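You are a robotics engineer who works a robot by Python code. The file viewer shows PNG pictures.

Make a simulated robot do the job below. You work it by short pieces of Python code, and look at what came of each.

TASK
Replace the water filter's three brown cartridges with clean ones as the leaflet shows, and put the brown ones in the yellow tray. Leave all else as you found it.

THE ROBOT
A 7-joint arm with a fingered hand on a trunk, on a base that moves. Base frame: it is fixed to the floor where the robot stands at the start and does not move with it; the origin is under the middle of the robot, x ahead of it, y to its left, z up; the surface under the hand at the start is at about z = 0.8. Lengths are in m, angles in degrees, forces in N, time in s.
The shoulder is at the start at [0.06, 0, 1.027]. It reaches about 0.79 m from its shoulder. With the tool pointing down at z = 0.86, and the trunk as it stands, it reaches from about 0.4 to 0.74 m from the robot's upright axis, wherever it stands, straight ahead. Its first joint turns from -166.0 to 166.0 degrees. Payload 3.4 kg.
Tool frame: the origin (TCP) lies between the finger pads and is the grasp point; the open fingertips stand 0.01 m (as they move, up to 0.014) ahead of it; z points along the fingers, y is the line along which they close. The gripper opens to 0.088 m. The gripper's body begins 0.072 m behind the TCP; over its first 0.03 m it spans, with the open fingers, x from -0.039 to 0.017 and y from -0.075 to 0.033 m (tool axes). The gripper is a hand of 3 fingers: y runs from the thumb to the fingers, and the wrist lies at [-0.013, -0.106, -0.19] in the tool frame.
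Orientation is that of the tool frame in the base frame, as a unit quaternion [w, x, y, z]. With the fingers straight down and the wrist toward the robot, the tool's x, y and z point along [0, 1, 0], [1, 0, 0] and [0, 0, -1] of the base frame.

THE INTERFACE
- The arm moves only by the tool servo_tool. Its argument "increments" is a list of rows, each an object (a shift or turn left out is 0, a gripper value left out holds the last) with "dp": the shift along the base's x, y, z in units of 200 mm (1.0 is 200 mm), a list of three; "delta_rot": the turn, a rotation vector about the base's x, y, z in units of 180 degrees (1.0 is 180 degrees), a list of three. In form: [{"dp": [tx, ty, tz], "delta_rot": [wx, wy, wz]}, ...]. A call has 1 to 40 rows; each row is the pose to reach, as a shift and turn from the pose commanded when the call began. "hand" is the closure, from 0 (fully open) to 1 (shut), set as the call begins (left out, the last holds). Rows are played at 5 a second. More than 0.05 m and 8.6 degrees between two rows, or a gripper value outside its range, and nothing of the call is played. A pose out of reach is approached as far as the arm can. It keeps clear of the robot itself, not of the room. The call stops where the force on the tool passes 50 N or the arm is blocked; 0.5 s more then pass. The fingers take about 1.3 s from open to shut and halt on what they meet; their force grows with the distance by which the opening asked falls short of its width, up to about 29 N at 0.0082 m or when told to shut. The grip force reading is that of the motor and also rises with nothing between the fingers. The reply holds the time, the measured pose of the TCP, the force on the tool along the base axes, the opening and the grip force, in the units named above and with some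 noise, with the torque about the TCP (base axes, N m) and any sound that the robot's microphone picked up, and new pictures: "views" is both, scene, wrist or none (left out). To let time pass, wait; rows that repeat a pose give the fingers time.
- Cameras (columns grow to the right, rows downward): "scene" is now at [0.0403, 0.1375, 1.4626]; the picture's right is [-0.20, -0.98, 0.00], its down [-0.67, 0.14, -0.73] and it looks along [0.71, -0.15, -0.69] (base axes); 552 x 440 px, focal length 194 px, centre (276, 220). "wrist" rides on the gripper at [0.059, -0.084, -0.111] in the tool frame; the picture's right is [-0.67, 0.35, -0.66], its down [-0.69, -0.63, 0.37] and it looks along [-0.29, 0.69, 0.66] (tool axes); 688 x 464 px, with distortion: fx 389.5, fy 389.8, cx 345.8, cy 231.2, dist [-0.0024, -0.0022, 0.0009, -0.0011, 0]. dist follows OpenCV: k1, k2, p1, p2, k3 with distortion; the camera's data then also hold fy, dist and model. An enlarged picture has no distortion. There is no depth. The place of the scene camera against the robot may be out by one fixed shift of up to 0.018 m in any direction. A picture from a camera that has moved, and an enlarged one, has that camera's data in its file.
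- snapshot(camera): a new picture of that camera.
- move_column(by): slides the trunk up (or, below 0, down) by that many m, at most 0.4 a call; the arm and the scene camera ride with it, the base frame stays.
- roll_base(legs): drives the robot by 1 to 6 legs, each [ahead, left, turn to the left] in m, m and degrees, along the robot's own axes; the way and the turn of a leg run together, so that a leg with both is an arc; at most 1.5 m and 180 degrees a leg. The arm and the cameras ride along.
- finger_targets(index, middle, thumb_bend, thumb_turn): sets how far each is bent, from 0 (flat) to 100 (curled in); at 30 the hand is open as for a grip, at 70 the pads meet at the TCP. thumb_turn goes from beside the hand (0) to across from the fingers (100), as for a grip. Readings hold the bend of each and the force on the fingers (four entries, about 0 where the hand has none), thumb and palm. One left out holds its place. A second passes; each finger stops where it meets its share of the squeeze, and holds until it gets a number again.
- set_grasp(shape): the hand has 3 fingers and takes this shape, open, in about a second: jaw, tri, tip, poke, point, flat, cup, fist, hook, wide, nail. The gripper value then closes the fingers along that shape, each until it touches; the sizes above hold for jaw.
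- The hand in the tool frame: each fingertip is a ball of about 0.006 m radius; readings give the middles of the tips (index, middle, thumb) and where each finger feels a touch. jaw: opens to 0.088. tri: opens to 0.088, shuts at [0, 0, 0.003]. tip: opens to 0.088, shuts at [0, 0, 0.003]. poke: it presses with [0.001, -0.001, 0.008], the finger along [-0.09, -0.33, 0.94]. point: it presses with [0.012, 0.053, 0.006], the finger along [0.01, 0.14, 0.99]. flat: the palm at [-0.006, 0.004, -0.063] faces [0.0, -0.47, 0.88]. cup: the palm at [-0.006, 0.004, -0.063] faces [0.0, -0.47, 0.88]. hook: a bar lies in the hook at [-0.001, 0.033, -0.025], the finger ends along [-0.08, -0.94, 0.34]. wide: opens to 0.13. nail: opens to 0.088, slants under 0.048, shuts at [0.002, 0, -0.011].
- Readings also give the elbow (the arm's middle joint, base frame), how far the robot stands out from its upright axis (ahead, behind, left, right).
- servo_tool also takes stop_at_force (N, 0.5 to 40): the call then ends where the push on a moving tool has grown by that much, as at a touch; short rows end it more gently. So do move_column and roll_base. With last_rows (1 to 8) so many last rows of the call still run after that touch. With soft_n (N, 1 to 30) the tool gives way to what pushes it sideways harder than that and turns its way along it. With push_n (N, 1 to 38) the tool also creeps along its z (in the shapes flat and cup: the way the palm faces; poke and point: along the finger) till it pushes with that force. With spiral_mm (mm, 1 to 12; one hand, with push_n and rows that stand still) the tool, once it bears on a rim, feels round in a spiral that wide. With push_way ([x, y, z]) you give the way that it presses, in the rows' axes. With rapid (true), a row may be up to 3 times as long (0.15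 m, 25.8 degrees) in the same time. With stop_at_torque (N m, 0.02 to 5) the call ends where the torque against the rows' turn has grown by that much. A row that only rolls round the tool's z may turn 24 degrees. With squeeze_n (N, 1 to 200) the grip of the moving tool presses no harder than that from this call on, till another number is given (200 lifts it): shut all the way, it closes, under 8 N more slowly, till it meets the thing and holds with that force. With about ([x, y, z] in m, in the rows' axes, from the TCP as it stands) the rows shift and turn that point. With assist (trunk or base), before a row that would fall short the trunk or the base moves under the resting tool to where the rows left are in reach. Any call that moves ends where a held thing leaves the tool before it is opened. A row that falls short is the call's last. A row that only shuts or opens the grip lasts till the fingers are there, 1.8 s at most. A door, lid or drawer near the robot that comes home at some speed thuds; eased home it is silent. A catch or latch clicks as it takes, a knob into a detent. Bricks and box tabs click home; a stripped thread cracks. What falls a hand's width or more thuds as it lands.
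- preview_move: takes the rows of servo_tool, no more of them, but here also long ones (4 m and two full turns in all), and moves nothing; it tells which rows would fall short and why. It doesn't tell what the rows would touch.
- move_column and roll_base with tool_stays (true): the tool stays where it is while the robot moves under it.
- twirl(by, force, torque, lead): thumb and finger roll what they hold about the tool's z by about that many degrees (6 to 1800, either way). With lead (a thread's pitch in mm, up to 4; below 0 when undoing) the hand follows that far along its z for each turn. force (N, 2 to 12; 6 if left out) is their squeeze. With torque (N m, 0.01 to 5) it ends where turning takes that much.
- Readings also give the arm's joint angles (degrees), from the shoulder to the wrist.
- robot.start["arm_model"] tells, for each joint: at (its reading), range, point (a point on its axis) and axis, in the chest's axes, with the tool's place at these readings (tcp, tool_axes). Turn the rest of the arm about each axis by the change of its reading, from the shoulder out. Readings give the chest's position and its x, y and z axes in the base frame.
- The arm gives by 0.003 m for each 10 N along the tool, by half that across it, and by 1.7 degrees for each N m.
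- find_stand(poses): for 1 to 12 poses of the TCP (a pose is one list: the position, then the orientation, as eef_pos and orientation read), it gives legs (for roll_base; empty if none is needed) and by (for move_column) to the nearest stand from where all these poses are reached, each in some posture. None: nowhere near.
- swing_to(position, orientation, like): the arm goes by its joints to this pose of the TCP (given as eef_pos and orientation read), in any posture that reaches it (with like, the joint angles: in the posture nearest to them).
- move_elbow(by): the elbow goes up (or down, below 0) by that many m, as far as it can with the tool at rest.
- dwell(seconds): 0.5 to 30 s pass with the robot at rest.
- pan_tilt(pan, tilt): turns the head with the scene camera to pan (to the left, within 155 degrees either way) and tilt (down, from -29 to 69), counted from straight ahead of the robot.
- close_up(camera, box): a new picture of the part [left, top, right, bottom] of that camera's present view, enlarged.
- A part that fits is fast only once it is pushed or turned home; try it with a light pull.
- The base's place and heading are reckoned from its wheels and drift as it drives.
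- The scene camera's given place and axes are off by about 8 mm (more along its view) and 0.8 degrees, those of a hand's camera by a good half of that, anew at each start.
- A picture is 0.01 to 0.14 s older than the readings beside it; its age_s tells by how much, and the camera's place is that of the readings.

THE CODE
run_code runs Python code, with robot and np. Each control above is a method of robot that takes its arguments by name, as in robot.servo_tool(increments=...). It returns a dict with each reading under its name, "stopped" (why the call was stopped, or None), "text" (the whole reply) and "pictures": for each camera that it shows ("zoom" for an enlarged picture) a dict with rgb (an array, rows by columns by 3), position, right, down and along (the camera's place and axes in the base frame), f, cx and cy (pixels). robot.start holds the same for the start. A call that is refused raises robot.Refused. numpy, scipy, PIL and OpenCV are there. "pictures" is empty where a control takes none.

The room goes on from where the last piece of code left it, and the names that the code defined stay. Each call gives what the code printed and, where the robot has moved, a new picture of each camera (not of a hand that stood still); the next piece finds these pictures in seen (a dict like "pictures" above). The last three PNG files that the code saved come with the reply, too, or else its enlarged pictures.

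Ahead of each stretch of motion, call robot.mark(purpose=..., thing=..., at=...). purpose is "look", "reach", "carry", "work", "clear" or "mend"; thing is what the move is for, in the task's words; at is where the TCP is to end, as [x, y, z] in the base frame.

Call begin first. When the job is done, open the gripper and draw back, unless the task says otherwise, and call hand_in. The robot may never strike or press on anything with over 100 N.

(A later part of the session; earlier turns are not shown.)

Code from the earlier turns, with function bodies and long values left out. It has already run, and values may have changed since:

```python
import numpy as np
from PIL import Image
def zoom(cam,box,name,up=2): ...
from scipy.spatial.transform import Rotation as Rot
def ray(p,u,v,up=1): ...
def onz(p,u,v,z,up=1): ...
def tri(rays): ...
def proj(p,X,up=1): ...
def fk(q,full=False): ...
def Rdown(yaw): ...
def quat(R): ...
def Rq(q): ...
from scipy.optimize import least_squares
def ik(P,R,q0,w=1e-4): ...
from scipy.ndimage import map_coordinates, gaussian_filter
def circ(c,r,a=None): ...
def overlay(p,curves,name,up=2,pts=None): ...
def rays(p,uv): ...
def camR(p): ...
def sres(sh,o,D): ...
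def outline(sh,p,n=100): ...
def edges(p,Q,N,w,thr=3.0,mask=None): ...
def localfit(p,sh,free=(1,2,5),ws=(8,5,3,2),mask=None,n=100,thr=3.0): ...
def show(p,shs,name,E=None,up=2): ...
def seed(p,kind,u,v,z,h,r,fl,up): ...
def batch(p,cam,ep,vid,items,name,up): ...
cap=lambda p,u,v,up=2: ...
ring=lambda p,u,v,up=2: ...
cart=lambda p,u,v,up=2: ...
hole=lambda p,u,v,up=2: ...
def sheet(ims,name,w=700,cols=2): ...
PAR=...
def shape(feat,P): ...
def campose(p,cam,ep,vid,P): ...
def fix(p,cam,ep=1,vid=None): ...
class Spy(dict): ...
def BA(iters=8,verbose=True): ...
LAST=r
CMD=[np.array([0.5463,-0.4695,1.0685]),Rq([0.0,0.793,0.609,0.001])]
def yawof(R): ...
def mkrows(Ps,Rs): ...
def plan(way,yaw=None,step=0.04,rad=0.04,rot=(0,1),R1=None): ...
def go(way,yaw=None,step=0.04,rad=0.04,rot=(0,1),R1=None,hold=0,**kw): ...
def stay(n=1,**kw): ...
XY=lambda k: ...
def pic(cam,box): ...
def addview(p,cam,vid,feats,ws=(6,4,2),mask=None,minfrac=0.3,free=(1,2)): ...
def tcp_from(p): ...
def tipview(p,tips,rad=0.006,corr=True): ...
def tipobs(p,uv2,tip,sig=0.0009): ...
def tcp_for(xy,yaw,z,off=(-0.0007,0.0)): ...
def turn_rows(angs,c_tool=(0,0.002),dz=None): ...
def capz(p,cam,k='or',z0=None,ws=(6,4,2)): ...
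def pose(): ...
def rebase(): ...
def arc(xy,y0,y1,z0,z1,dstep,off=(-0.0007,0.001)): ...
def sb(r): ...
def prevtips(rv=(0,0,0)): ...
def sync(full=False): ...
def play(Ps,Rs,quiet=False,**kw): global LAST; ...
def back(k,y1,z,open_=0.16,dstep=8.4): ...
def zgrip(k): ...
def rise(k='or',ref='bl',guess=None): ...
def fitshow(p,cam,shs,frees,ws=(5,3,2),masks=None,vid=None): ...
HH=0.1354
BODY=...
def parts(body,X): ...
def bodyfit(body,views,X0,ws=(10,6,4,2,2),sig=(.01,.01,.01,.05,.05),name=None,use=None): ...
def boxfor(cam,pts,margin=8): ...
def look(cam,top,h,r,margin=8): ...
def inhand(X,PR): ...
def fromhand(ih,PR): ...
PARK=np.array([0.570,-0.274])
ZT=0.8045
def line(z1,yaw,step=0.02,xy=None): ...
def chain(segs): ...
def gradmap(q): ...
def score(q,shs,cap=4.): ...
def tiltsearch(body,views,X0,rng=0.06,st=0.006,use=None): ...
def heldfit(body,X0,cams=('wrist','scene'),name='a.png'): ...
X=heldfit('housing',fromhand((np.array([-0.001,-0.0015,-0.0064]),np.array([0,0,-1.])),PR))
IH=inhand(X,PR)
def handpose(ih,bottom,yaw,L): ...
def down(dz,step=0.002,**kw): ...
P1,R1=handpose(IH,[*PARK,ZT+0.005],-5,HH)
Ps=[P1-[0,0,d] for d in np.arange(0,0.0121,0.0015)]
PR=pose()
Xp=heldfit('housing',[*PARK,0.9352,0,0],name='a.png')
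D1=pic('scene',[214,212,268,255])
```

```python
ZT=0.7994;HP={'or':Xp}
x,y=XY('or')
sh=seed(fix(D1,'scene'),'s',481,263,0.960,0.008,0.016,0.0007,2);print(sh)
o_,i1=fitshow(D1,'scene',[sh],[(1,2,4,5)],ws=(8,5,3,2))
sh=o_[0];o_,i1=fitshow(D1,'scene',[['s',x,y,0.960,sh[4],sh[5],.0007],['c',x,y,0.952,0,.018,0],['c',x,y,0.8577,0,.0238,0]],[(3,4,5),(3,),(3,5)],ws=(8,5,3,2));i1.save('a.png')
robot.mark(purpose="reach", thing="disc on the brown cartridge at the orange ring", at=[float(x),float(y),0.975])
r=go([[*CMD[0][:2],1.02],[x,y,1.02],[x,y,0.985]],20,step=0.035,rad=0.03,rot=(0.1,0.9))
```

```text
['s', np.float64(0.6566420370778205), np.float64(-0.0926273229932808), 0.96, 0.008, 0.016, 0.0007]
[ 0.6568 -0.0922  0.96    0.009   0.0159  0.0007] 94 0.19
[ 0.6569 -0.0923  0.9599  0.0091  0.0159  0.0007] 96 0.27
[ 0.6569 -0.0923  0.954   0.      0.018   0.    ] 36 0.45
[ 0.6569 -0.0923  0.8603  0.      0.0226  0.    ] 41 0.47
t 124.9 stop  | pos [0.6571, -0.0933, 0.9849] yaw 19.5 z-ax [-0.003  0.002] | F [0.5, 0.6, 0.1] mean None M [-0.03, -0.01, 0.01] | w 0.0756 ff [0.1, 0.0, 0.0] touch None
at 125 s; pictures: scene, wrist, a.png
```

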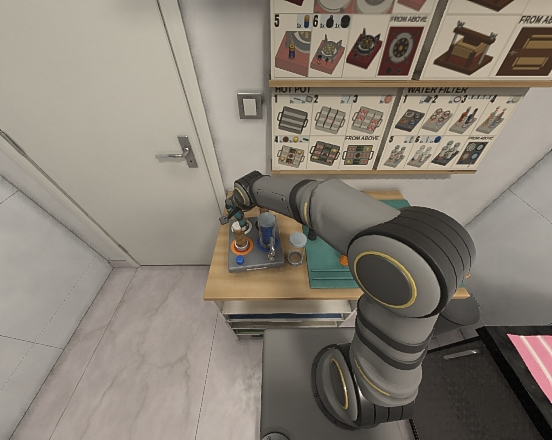

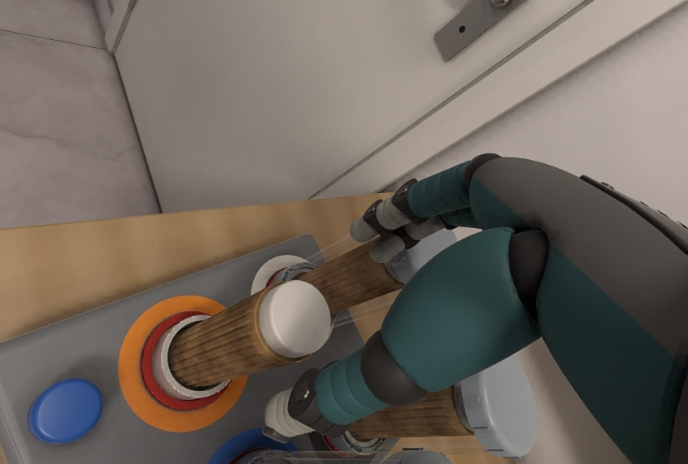

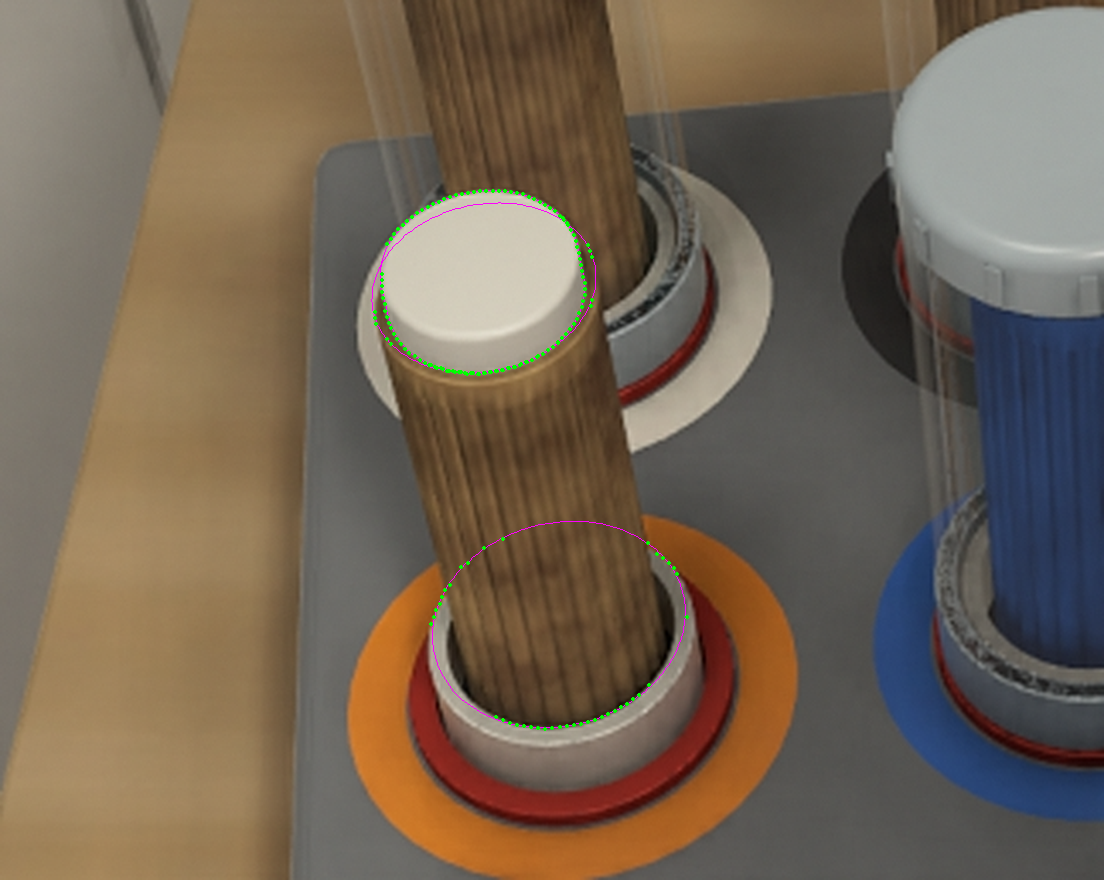

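```python
DR,DH=0.0159,0.009
BODY['disc']=[('s',0,DH,DR,0.0007)]
def discfit(X0,cams=('wrist','scene'),name='a.png',sig=(.005,.005,.003,.01,.01),ws=(12,8,5,3,2)):
    vs=[(look(c,X0,DH,.03),c) for c in cams];return bodyfit('disc',vs,X0,ws=ws,sig=sig,name=name)
X=discfit([x,y,0.960,0,0],cams=('wrist',))
g=tcp_for(XY('or'),20,0.9602,(-0.0007,0))
robot.mark(purpose="reach", thing="disc on the brown cartridge at the orange ring", at=[float(v) for v in g])
r=go([g],20,step=0.01,hand=0.48,hold=1);print(r['fingertips'],pose()[0])
```

```text
disc top [ 0.6561 -0.0927  0.96  ] tilt deg [0.13 0.01] bottom [ 0.6561 -0.0927  0.96  ] inliers [96]
t 126.5 stop  | pos [0.6572, -0.0919, 0.9592] yaw 19.5 z-ax [-0.003  0.002] | F [0.0, -1.3, 0.4] mean None M [-0.01, -0.02, 0.02] | w 0.0441 ff [0.1, 0.0, 0.1] touch None
[[0.0045, 0.0276, 0.0028], [-0.0089, 0.0293, 0.0043], [-0.0006, -0.0292, 0.0032]] [ 0.658  -0.0922  0.9592]
at 126 s; pictures: scene, wrist, a.png
```

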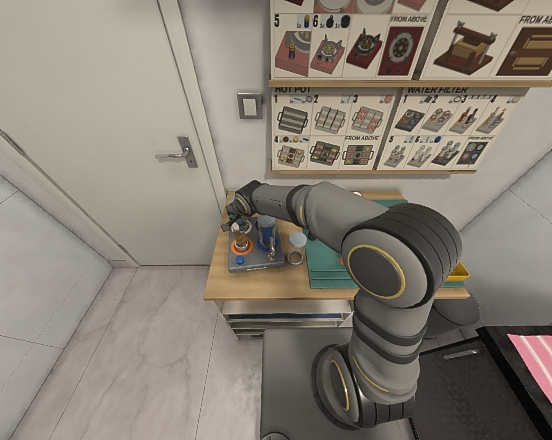

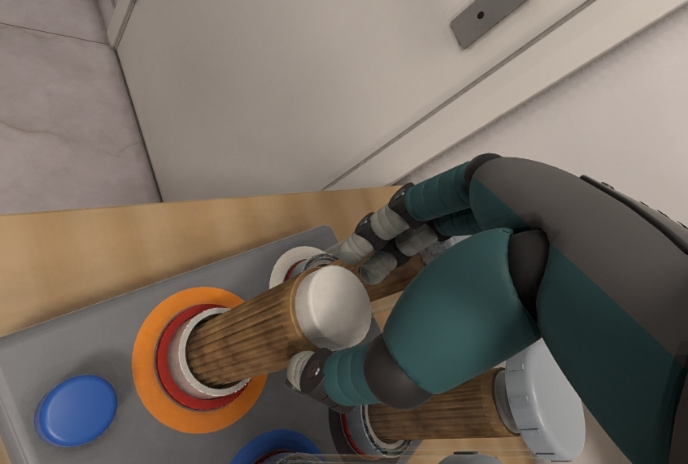

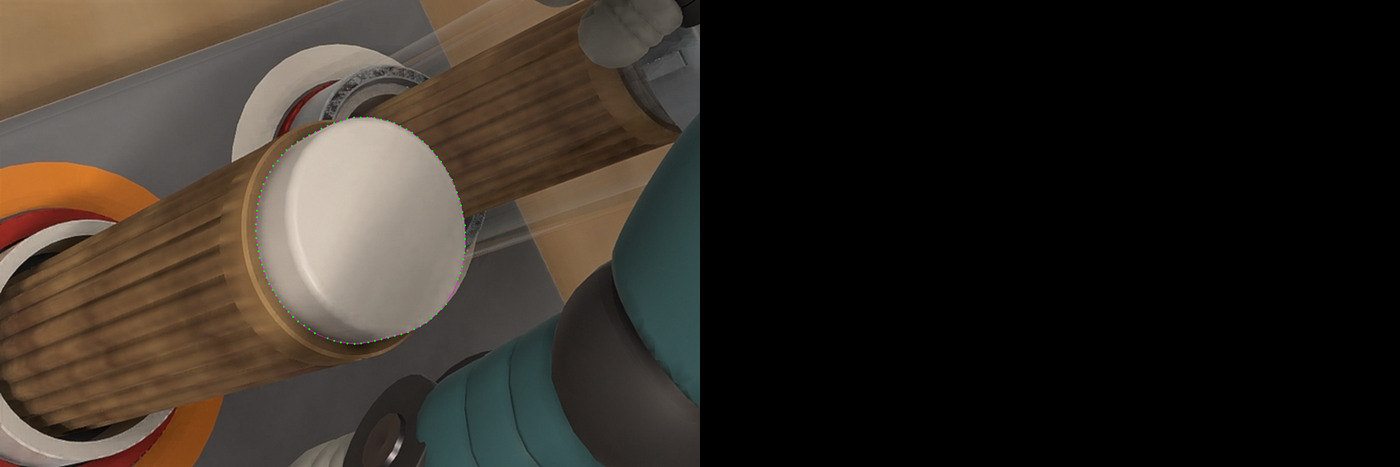

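```python
r=play([CMD[0]+[0,0,0.0008]]*8,[CMD[1]]*8,hand=1.0,squeeze_n=4);print(r['fingertips'],pose()[0])
```

```text
t 129.3 stop  | pos [0.6578, -0.092, 0.9611] yaw 19.5 z-ax [-0.003  0.002] | F [0.7, 0.9, 0.4] mean [0.16, 0.14, -0.06] M [-0.01, 0.0, 0.01] | w 0.0267 ff [2.4, 1.3, 3.9] touch [[0.0036, 0.0148, 0.0035], [-0.007, 0.0141, 0.0036], [-0.0005, -0.0167, 0.0029]]
[[0.0062, 0.019, 0.0035], [-0.009, 0.0184, 0.0028], [0.0008, -0.0195, 0.002]] [ 0.6575 -0.0925  0.9596]
at 129 s; pictures: scene, wrist
```

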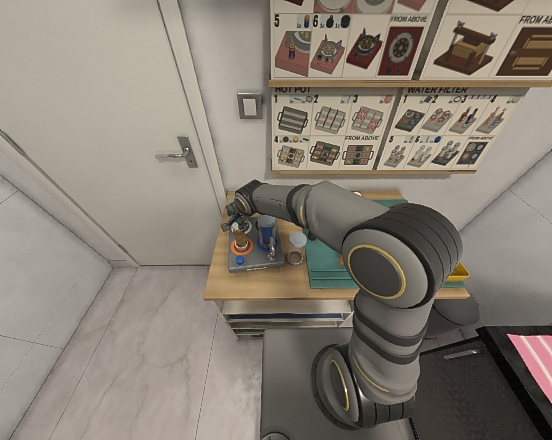

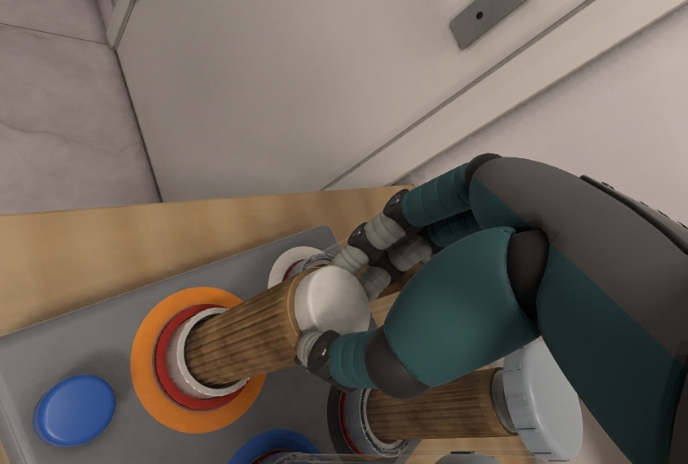

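```python
bl=XY('bl')
robot.mark(purpose="carry", thing="disc from the orange ring", at=[float(bl[0]),float(bl[1]),0.988])
PR=pose();IHD=inhand(np.r_[XY('or'),0.960,0,0],PR)
r=go([[*CMD[0][:2],1.003]],step=0.008)
PR=pose();X=discfit(fromhand(IHD,PR),sig=(.003,.003,.003,.05,.05),ws=(6,4,3,2));print(IHD,inhand(X,PR))
z=zoom('scene',[214,202,268,245],'b.png')
```

```text
t 131.4 stop  | pos [0.6561, -0.0909, 1.0042] yaw 19.5 z-ax [-0.003  0.002] | F [-0.4, 0.1, -0.3] mean None M [0.03, -0.01, 0.02] | w 0.0266 ff [2.6, 1.3, 4.0] touch [[0.0035, 0.0151, 0.0023], [-0.0073, 0.0138, 0.0028], [-0.0012, -0.0163, 0.0024]]
disc top [ 0.6566 -0.0917  1.0043] tilt deg [0.15 2.08] bottom [ 0.6566 -0.0917  1.0043] inliers [63, 52]
(array([ 0.0003, -0.0005, -0.0004]), array([ 0.004, -0.001, -1.   ])) (array([ 0.0003,  0.0003, -0.0007]), array([ 0.0362,  0.0115, -0.9999]))
at 131 s; pictures: scene, wrist, a.png, b.png
```

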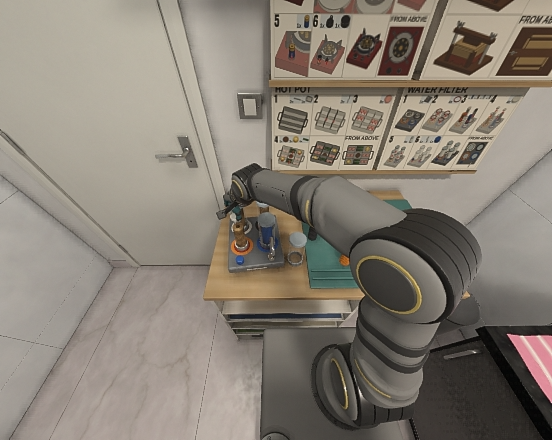

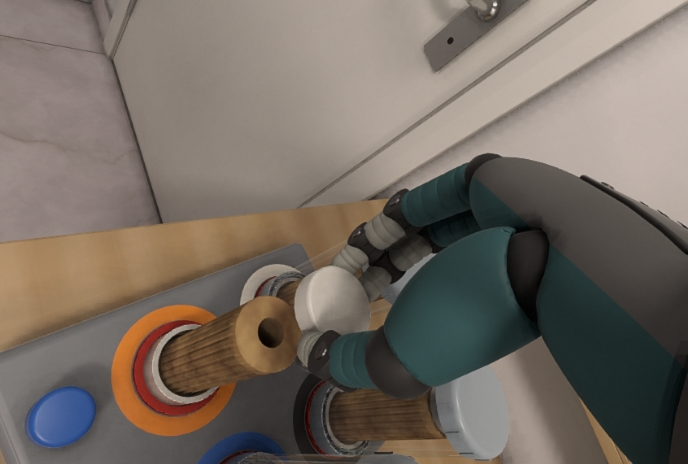

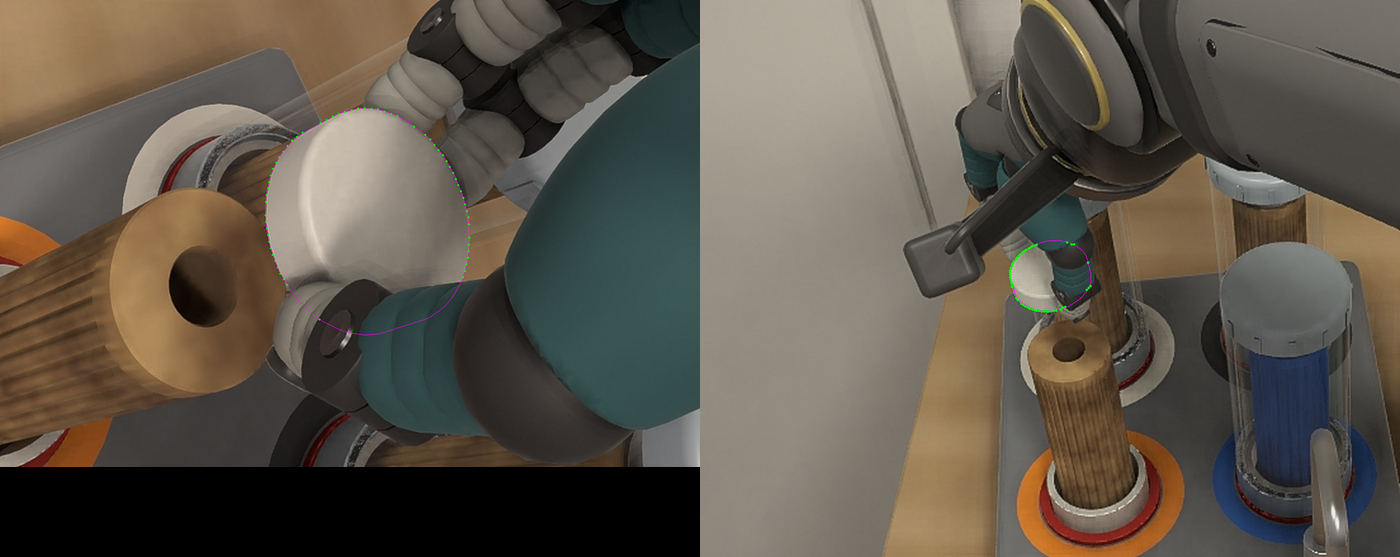

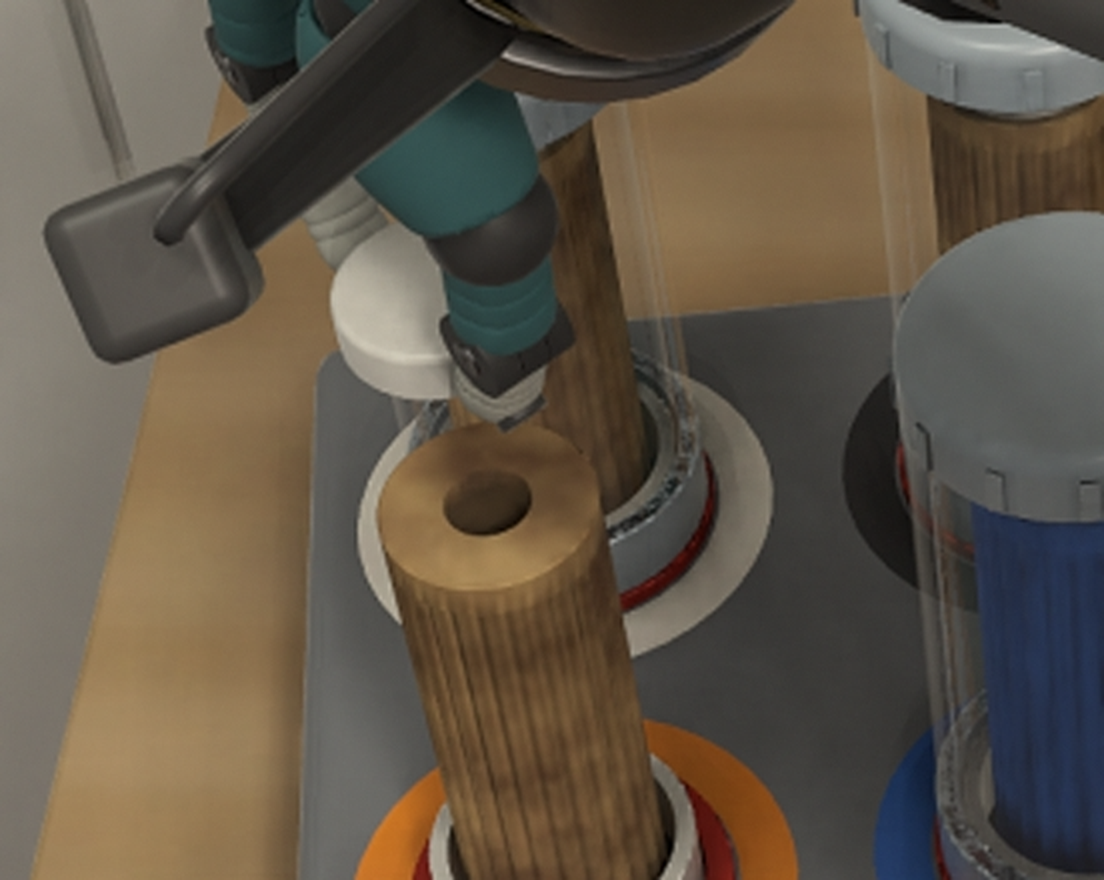

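```python
def seated(k,cams=('wrist','scene'),name='a.png',z0=0.951):
    x,y=XY(k);ims=[];zs=[]
    for c in cams:
        p=look(c,[x,y,z0],0.005,.03);q=fix(p,c)
        sh,E,e=localfit(q,['c',x,y,z0,0,.0072,0],free=(1,2),ws=(10,6,3,2));rg=['c',x,y,PAR['ring_z'],0,PAR['ring_r'],0]
        s2,E2,e2=localfit(q,['c',x,y,z0,0,.0072,0],free=(3,),ws=(10,6,3,2))
        print(c,'hole xy off',np.round((np.array(sh[1:3])-[x,y])*1000,2),len(E),round(e,2),' or z',round(s2[3],4),len(E2));ims.append(show(q,[sh],None,E))
    if name: sheet(ims,name)
seated('or')
IHD=inhand(X,PR)
g=tcp_for(bl,10,PAR['cap_z']+DH+0.005,(0.0003,0))
r=go([[*bl,1.003],g],10,step=0.025,rad=0.012,rot=(0,0.8))
r=down(0.010,0.001,stop_at_force=1.5);PR=pose();print(PR[0],fromhand(IHD,PR))
```

```text
wrist hole xy off [ 0.78 -0.43] 87 0.27  or z 0.9524 55
scene hole xy off [0.55 0.17] 100 0.32  or z 0.9516 100
t 133.4 stop  | pos [0.6447, -0.1878, 0.9954] yaw 9.8 z-ax [0.005 0.003] | F [0.1, 1.4, 5.2] mean None M [0.03, 0.01, 0.01] | w 0.0255 ff [3.5, 1.5, 4.2] touch [[0.0038, 0.0161, 0.0021], [-0.0069, 0.014, 0.0033], [0.0002, -0.0155, 0.0032]]
t 134.9 stop stopped in row 5: the force on the tool changed by as much as was aske | pos [0.6443, -0.1882, 0.9898] yaw 9.7 z-ax [0.001 0.002] | F [0.2, -0.3, -0.3] mean None M [0.0, -0.02, 0.0] | w 0.022 ff [1.8, 0.5, 2.4] touch [[0.0053, 0.0137, 0.0028], [-0.0079, 0.0107, 0.0008], [0.0002, -0.0113, 0.0004]]
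[ 0.6453 -0.1896  0.9896] [ 0.6456 -0.1893  0.9903  0.0059  0.0351]
at 135 s; pictures: scene, wrist, a.png
```

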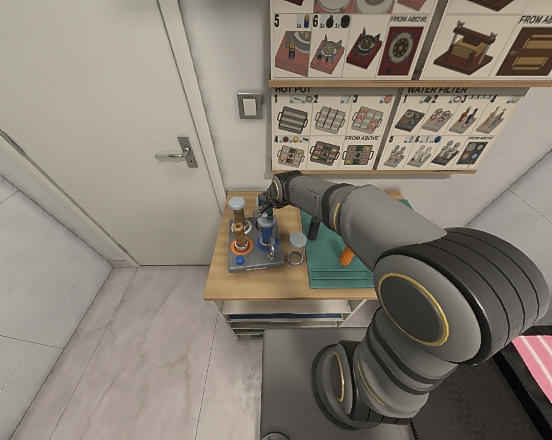

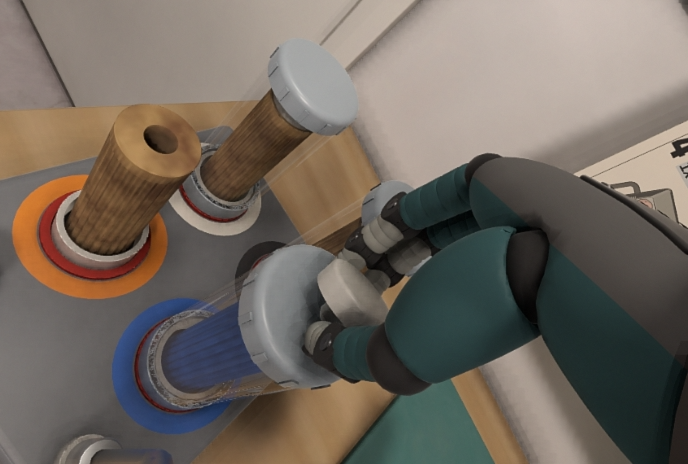

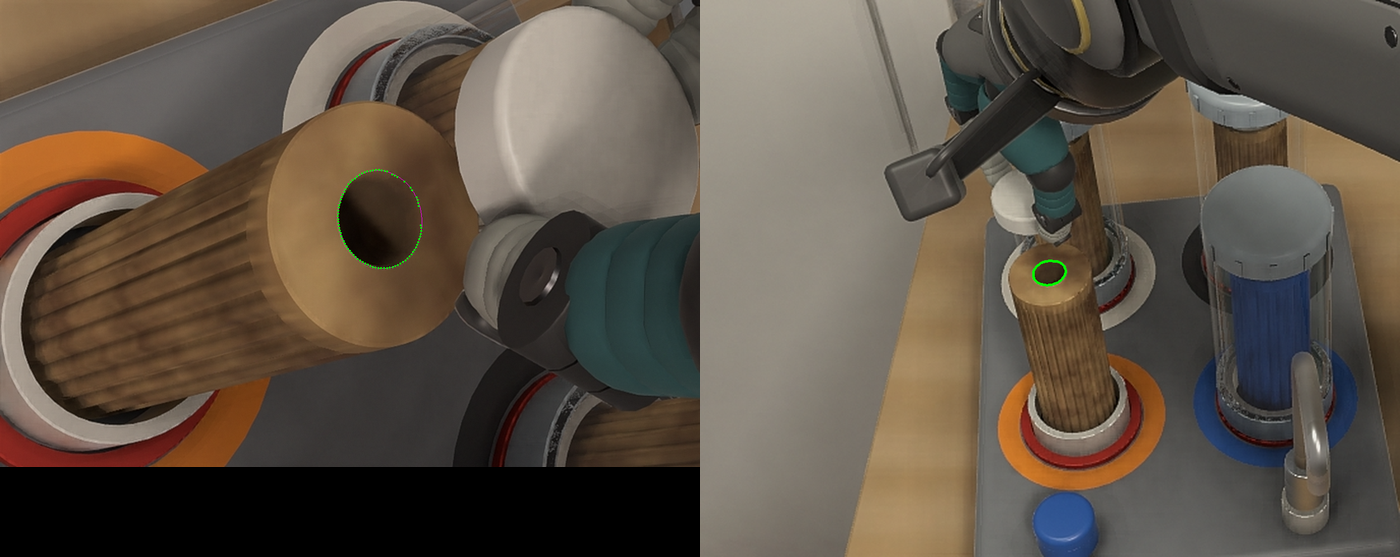

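```python
M1=zoom('wrist',[270,225,420,375],'a.png');M2=zoom('scene',[240,192,295,236],'b.png');print(LAST['fingertips'])
```

```text
[[0.0056, 0.0162, 0.0036], [-0.0091, 0.0147, 0.0037], [0.0, -0.0158, 0.0023]]
at 135 s; pictures: a.png, b.png
```

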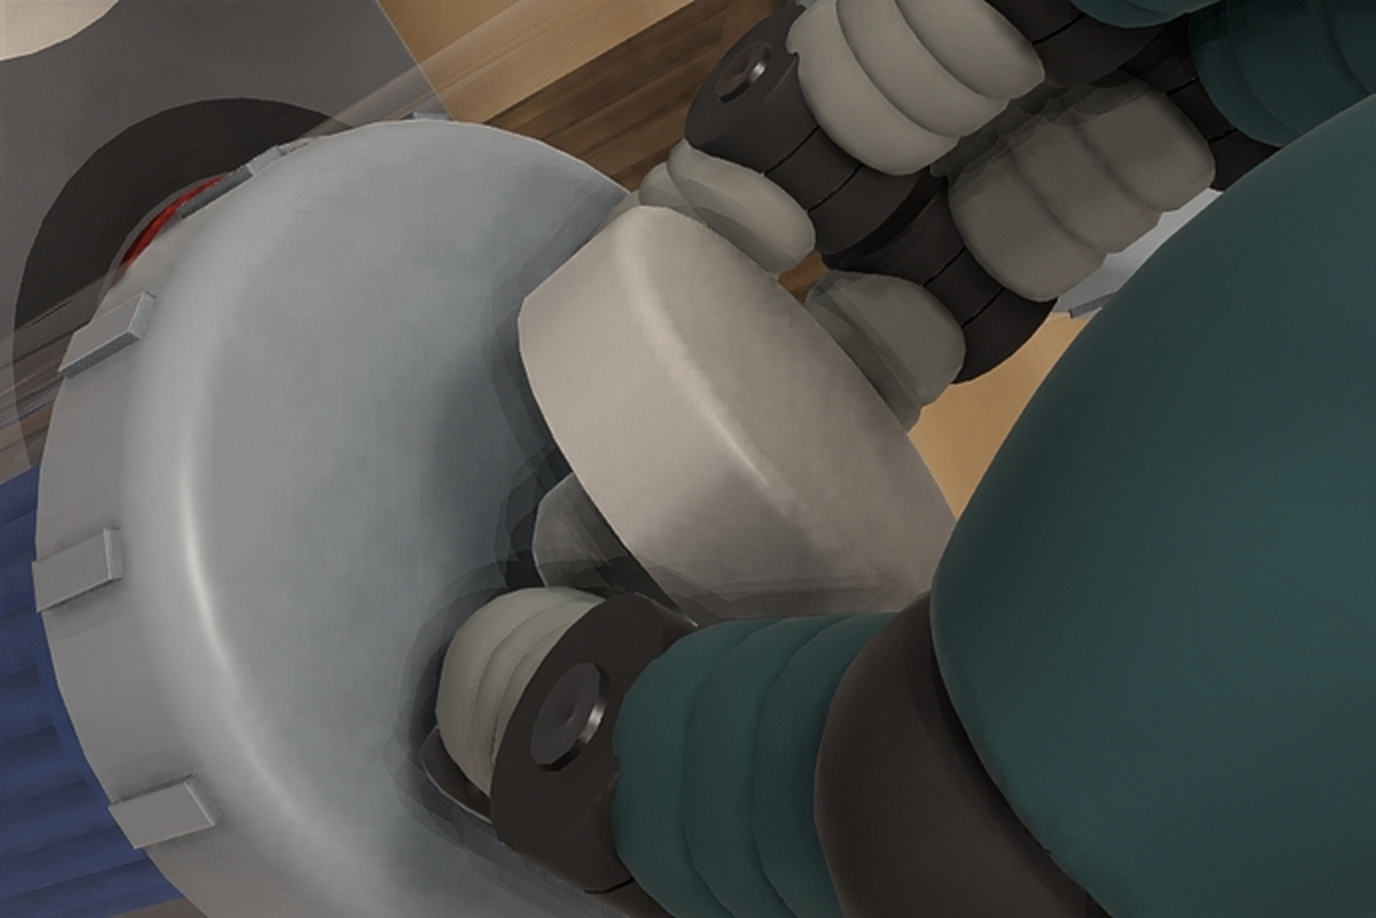

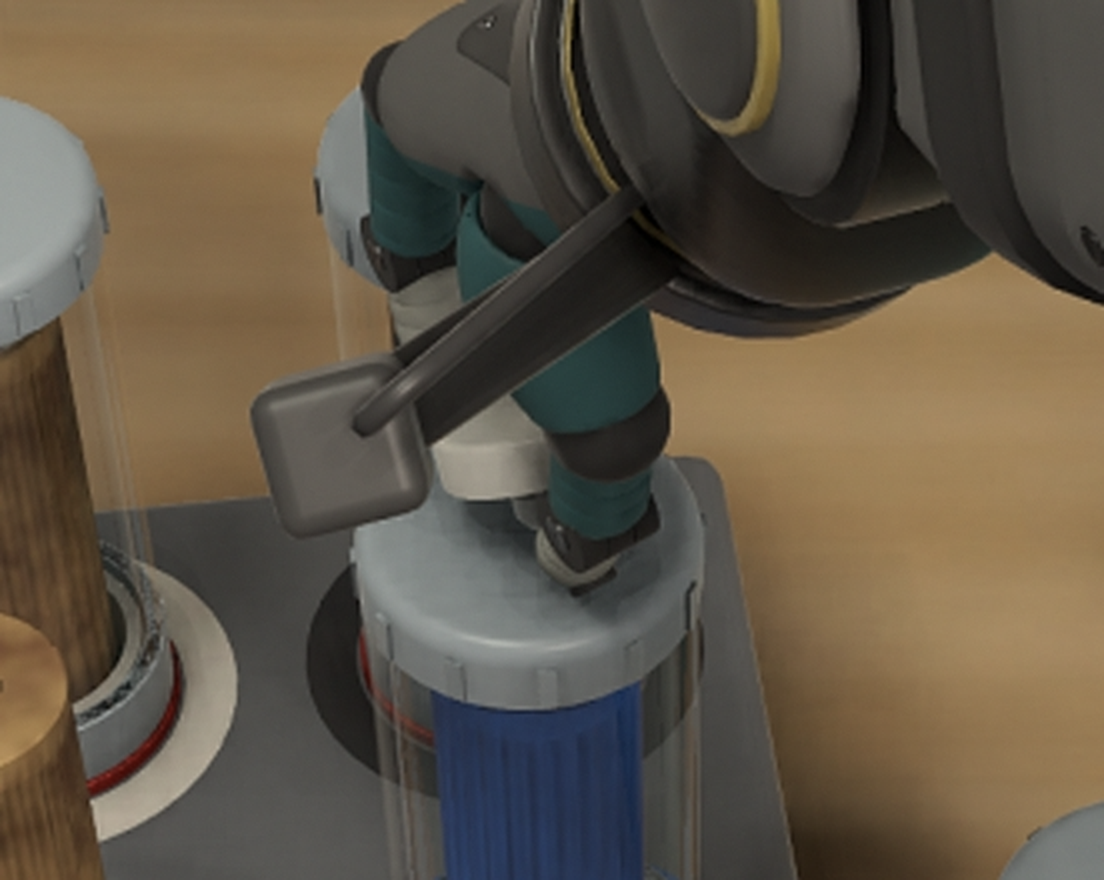

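```python
def upv(X): return Rot.from_rotvec([-X[4],X[3],0]).as_matrix()[:,2]
def parts(body,X):
    u=upv(X);return [[k,*(np.array(X[:3])-d*u),h,r,fl,X[3],X[4]] for k,d,h,r,fl in BODY[body]]
def tiltof(u):
    u=np.array(u)/np.linalg.norm(u);h=np.hypot(u[0],u[1]);return (u[:2]/h*np.arctan2(h,u[2])) if h>1e-9 else np.zeros(2)
def inhand(X,PR):
    P,R=PR;return R.T@(X[:3]-P),R.T@upv(X)
def fromhand(ih,PR):
    P,R=PR;return np.r_[P+R@ih[0],tiltof(R@ih[1])]
PR=pose();qw=fix(M1,'wrist');qs=fix(M2,'scene')
h2=lambda L:(np.array(L,float)+.5)/2-.5
silw=h2([(524,298),(519,330),(527,385),(548,430),(575,475),(610,530),(645,572),(680,608),(570,258),(615,220),(645,205),(690,218),(740,255),(790,295),(850,360),(905,430),(950,510)])
stubw=h2([(572,474),(540,503),(533,540),(545,580)])
sils=h2([(437,450),(441,485),(460,497),(490,500),(530,496)])
stubs=h2([(513,503),(516,520),(533,529)])
def f(x):
    X=x[:5];u=upv(X);d=['s',*X[:3],DH,DR,.0007,X[3],X[4]];st=['s',*(X[:3]-DH*u+0.002*u),x[5]+.002,x[6],.0005,X[3],X[4]]
    R_=lambda q,uv:rays(q,uv)@camR(q).T
    return np.r_[sres(d,qw['position'],R_(qw,silw))*qw['f'],sres(st,qw['position'],R_(qw,stubw))*qw['f'],sres(d,qs['position'],R_(qs,sils))*qs['f'],sres(st,qs['position'],R_(qs,stubs))*qs['f'],(x[5]-.009)/.003,(x[6]-.0065)/.001]
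so=least_squares(f,[0.649,-0.189,0.995,0.6,0.1,.009,.0065],x_scale=[1e-3]*3+[.02]*2+[1e-3]*2,loss='soft_l1');x_=so.x;print(x_,np.round(so.fun,1))
X=x_[:5];u=upv(X);print('tilt',np.degrees(np.hypot(*X[3:])),'dir',np.degrees(np.arctan2(X[4],X[3])),inhand(X,PR))
tl=np.hypot(*X[3:]);print('lowest rim',X[2]-DH*np.cos(tl)-DR*np.sin(tl),'lowest stub',X[2]-(DH+x_[5])*np.cos(tl)-x_[6]*np.sin(tl))
shs=[['s',*X[:3],DH,DR,.0007,X[3],X[4]],['s',*(X[:3]-DH*u),x_[5],x_[6],.0005,X[3],X[4]],['c',*X[:3],0,DR-.0007,0,X[3],X[4]]]
show(qw,shs,'a.png');show(qs,shs,'b.png')
```

```text
[ 0.6489 -0.189   1.0014  0.5329  0.1196  0.0091  0.0058] [ 1.3 -0.7  0.4 -0.4 -1.   0.2 -0.  -0.5  0.2 -0.7 -0.2  0.3 -1.1  0.4
  0.2  0.6 -0.6 -0.  -0.4 -2.1  0.3 -1.3  2.2  3.1  3.8  4.6  0.8  2.4
  4.2  0.  -0.7]
tilt 31.293980026843595 dir 12.64747933542397 (array([ 0.0001,  0.0036, -0.0117]), array([ 0.0285,  0.5186, -0.8545]))
lowest rim 0.9854225275735481 lowest stub 0.9828383379727389
at 135 s; pictures: a.png, b.png
```

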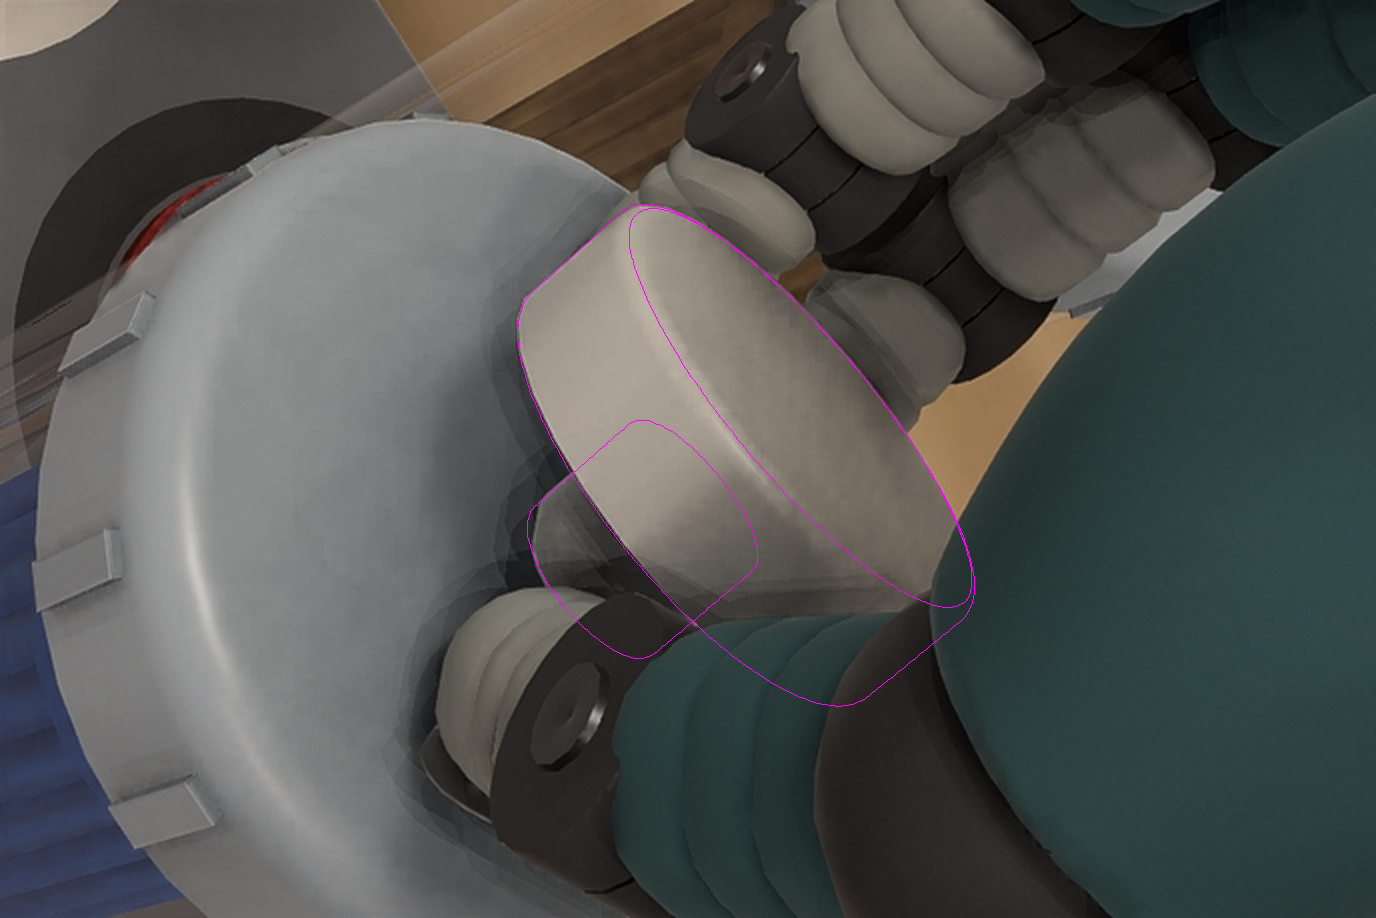

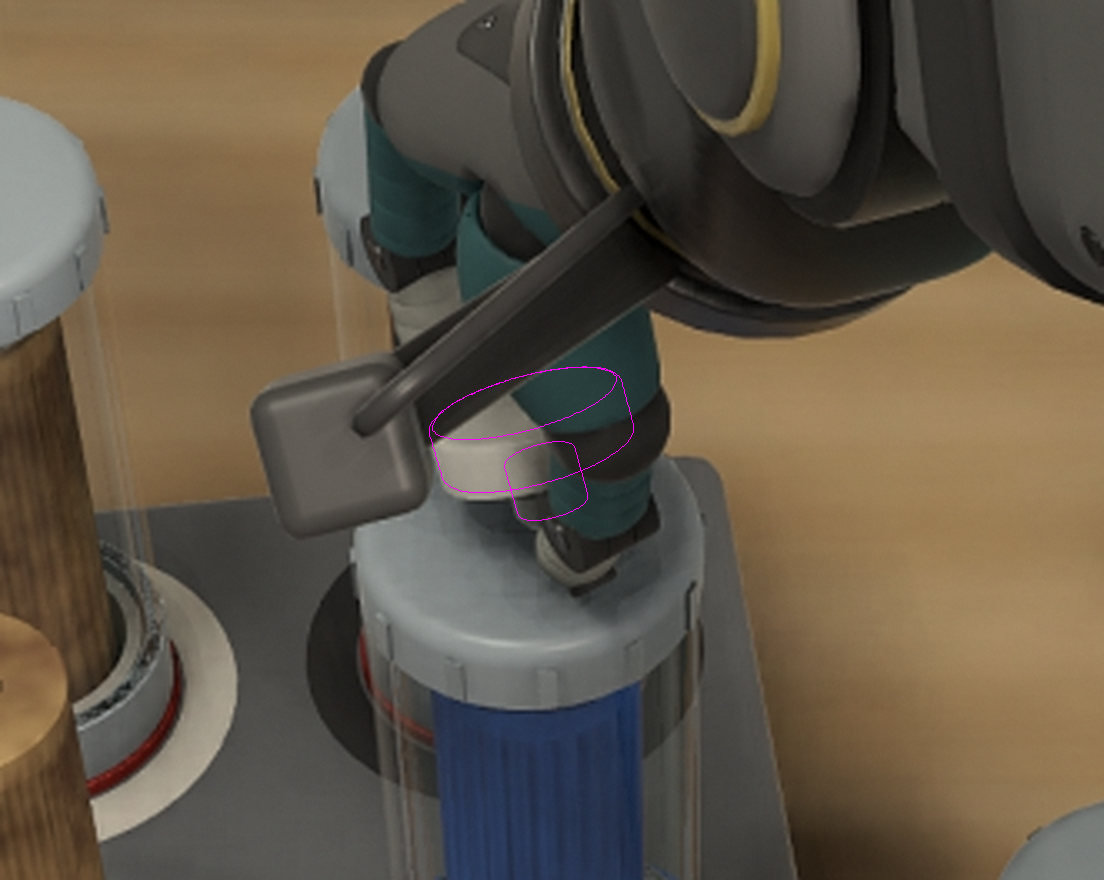

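```python
print(LAST['bend'])
robot.mark(purpose="mend", thing="disc from the orange ring", at=[float(v) for v in PR[0]])
b=LAST['bend']
r=robot.finger_targets(index=float(b[0]),middle=float(b[1]),thumb_bend=44);LAST=r;sb(r);print(r['fingertips'],r['bend'])
M1=zoom('wrist',[250,225,420,395],'a.png');M2=zoom('scene',[240,192,295,236],'b.png')
```

```text
[61.0, 62.0, 59.0, 100.0]
t 136.3 stop  | pos [0.6449, -0.1873, 0.9898] yaw 9.7 z-ax [0.001 0.002] | F [-0.7, -0.7, 1.0] mean [0.02, 0.19, 0.3] M [0.0, -0.02, 0.01] | w 0.0323 ff [0.0, 0.0, 0.0] touch None
[[0.0043, 0.015, 0.0023], [-0.0091, 0.0147, 0.0037], [-0.0019, -0.0314, 0.001]] [61.0, 62.0, 52.0, 100.0]
at 136 s; pictures: scene, wrist, a.png, b.png
```

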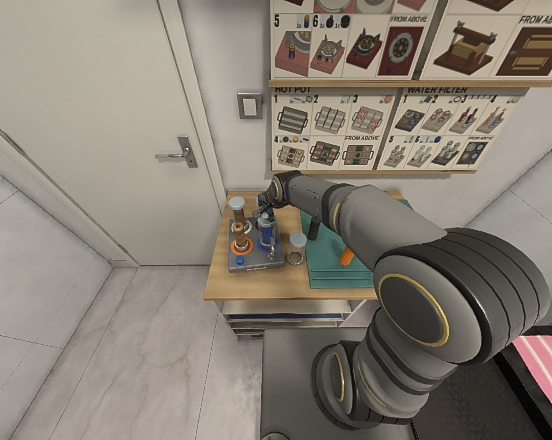

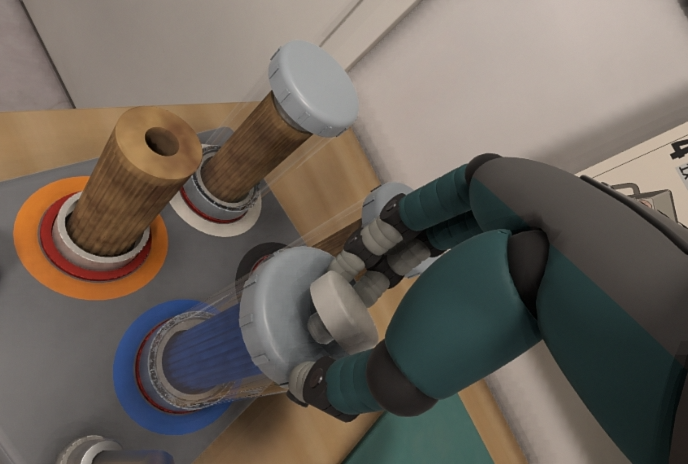

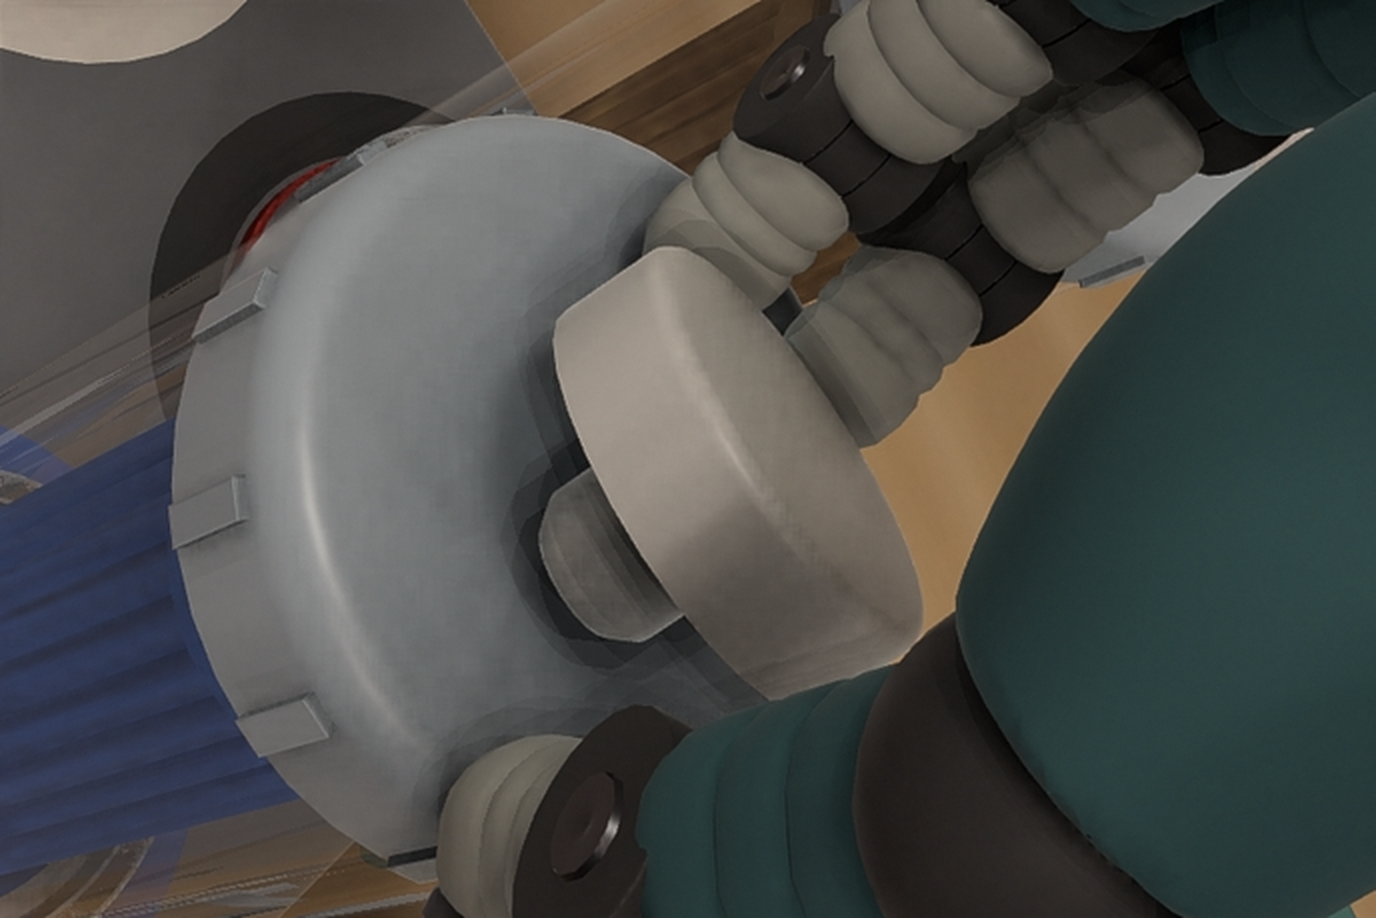

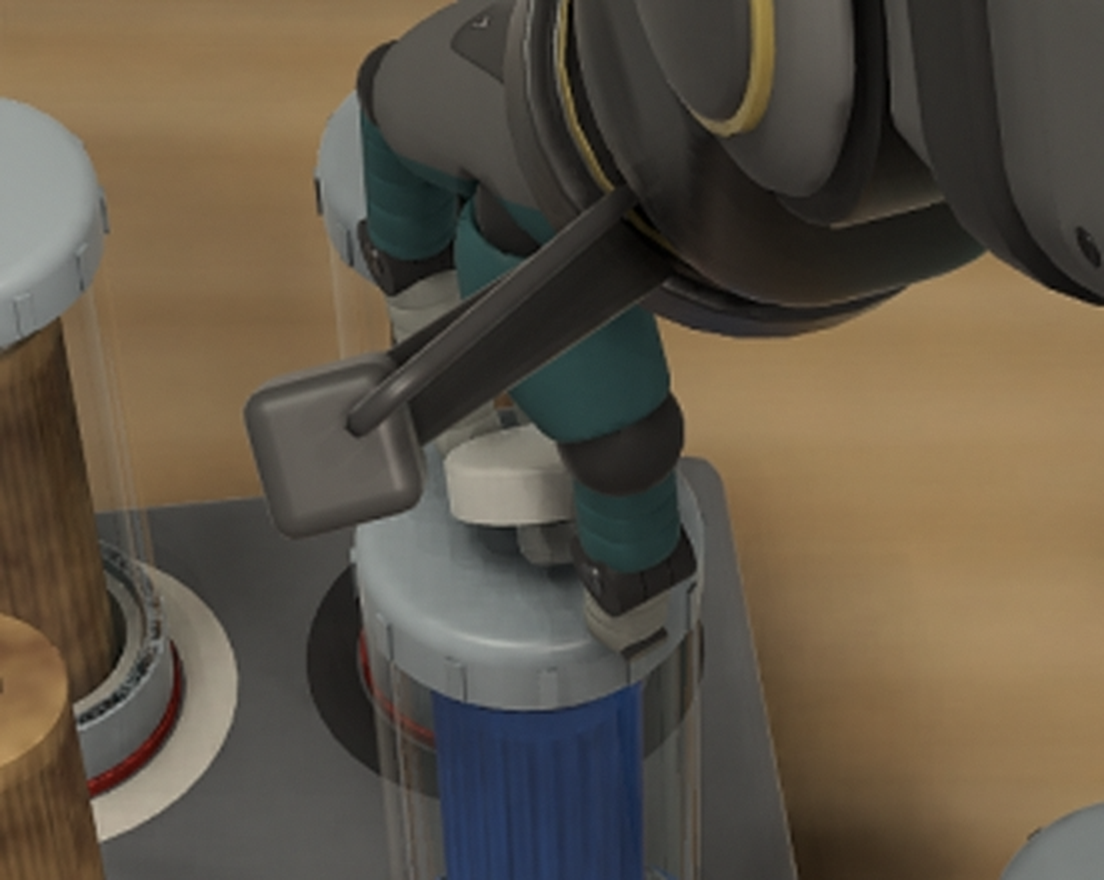

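```python
PR=pose();qw=fix(M1,'wrist');qs=fix(M2,'scene')
silw=h2([(558,318),(553,345),(560,395),(578,443),(605,495),(640,552),(685,612),(725,660),(768,696),(600,287),(640,258),(668,245),(700,256),(745,293),(790,342),(830,398),(865,452),(895,515),(915,570),(922,612),(912,645),(870,671),(810,686)])
stubw=h2([(588,470),(552,500),(539,540),(548,575),(575,615),(605,637),(640,641),(680,617)])
sils=h2([(446,470),(448,505),(470,522),(510,526),(560,520),(460,446),(490,432),(525,426)])
stubs=h2([(518,532),(521,555),(545,565),(570,564)])
def f(x):
    X=x[:5];u=upv(X);d=['s',*X[:3],DH,DR,.0007,X[3],X[4]];st=['s',*(X[:3]-DH*u+0.004*u),x[5]+.004,x[6],.001,X[3],X[4]]
    R_=lambda q,uv:rays(q,uv)@camR(q).T
    return np.r_[sres(d,qw['position'],R_(qw,silw))*qw['f'],sres(st,qw['position'],R_(qw,stubw))*qw['f'],sres(d,qs['position'],R_(qs,sils))*qs['f'],sres(st,qs['position'],R_(qs,stubs))*qs['f'],(x[5]-.009)/.003,(x[6]-.0065)/.001]
so=least_squares(f,[0.645,-0.189,0.997,0.5,0.1,.009,.006],x_scale=[1e-3]*3+[.02]*2+[1e-3]*2,loss='soft_l1');x_=so.x;print(x_,np.round(so.fun,1))
X=x_[:5];u=upv(X);print('tilt',np.degrees(np.hypot(*X[3:])),'dir',np.degrees(np.arctan2(X[4],X[3])),inhand(X,PR),PR[0])
tl=np.hypot(*X[3:]);print('lowest rim',X[2]-DH*np.cos(tl)-DR*np.sin(tl),'lowest stub',X[2]-(DH+x_[5]-.001)*np.cos(tl)-(x_[6]-.001)*np.sin(tl)-.001,'stub end',X[:3]-(DH+x_[5])*u)
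shs=[['s',*X[:3],DH,DR,.0007,X[3],X[4]],['s',*(X[:3]-DH*u),x_[5],x_[6],.001,X[3],X[4]],['c',*X[:3],0,DR-.0007,0,X[3],X[4]],shape('cap_bl',PAR)]
sheet([show(qw,shs,None),show(qs,shs,None)],'a.png')
```

```text
[ 0.6437 -0.1904  0.9973  0.5805 -0.0104  0.0096  0.0059] [ 0.8  0.   0.4  0.1 -0.7 -1.1 -1.4 -0.   0.8 -0.   0.3 -0.5 -0.1  0.4
  1.2  0.8  1.2 -0.3 -1.2 -1.7  1.1  0.5 -8.   0.2 -1.9 -1.2  0.6  0.2
 -1.7 -0.1  1.  -0.2  1.5  0.5  1.   0.5 -1.3 -0.3 -1.4  0.4  0.7  1.1
  2.2  0.2 -0.6]
tilt 33.26371177960146 dir -1.0283012509766762 (array([-0.0015, -0.0009, -0.0075]), array([-0.0994,  0.5384, -0.8368])) [ 0.6444 -0.1888  0.9898]
lowest rim 0.9810508309978794 lowest stub 0.9788969544612955 stub end [ 0.6335 -0.1902  0.9817]
at 136 s; pictures: a.png
```

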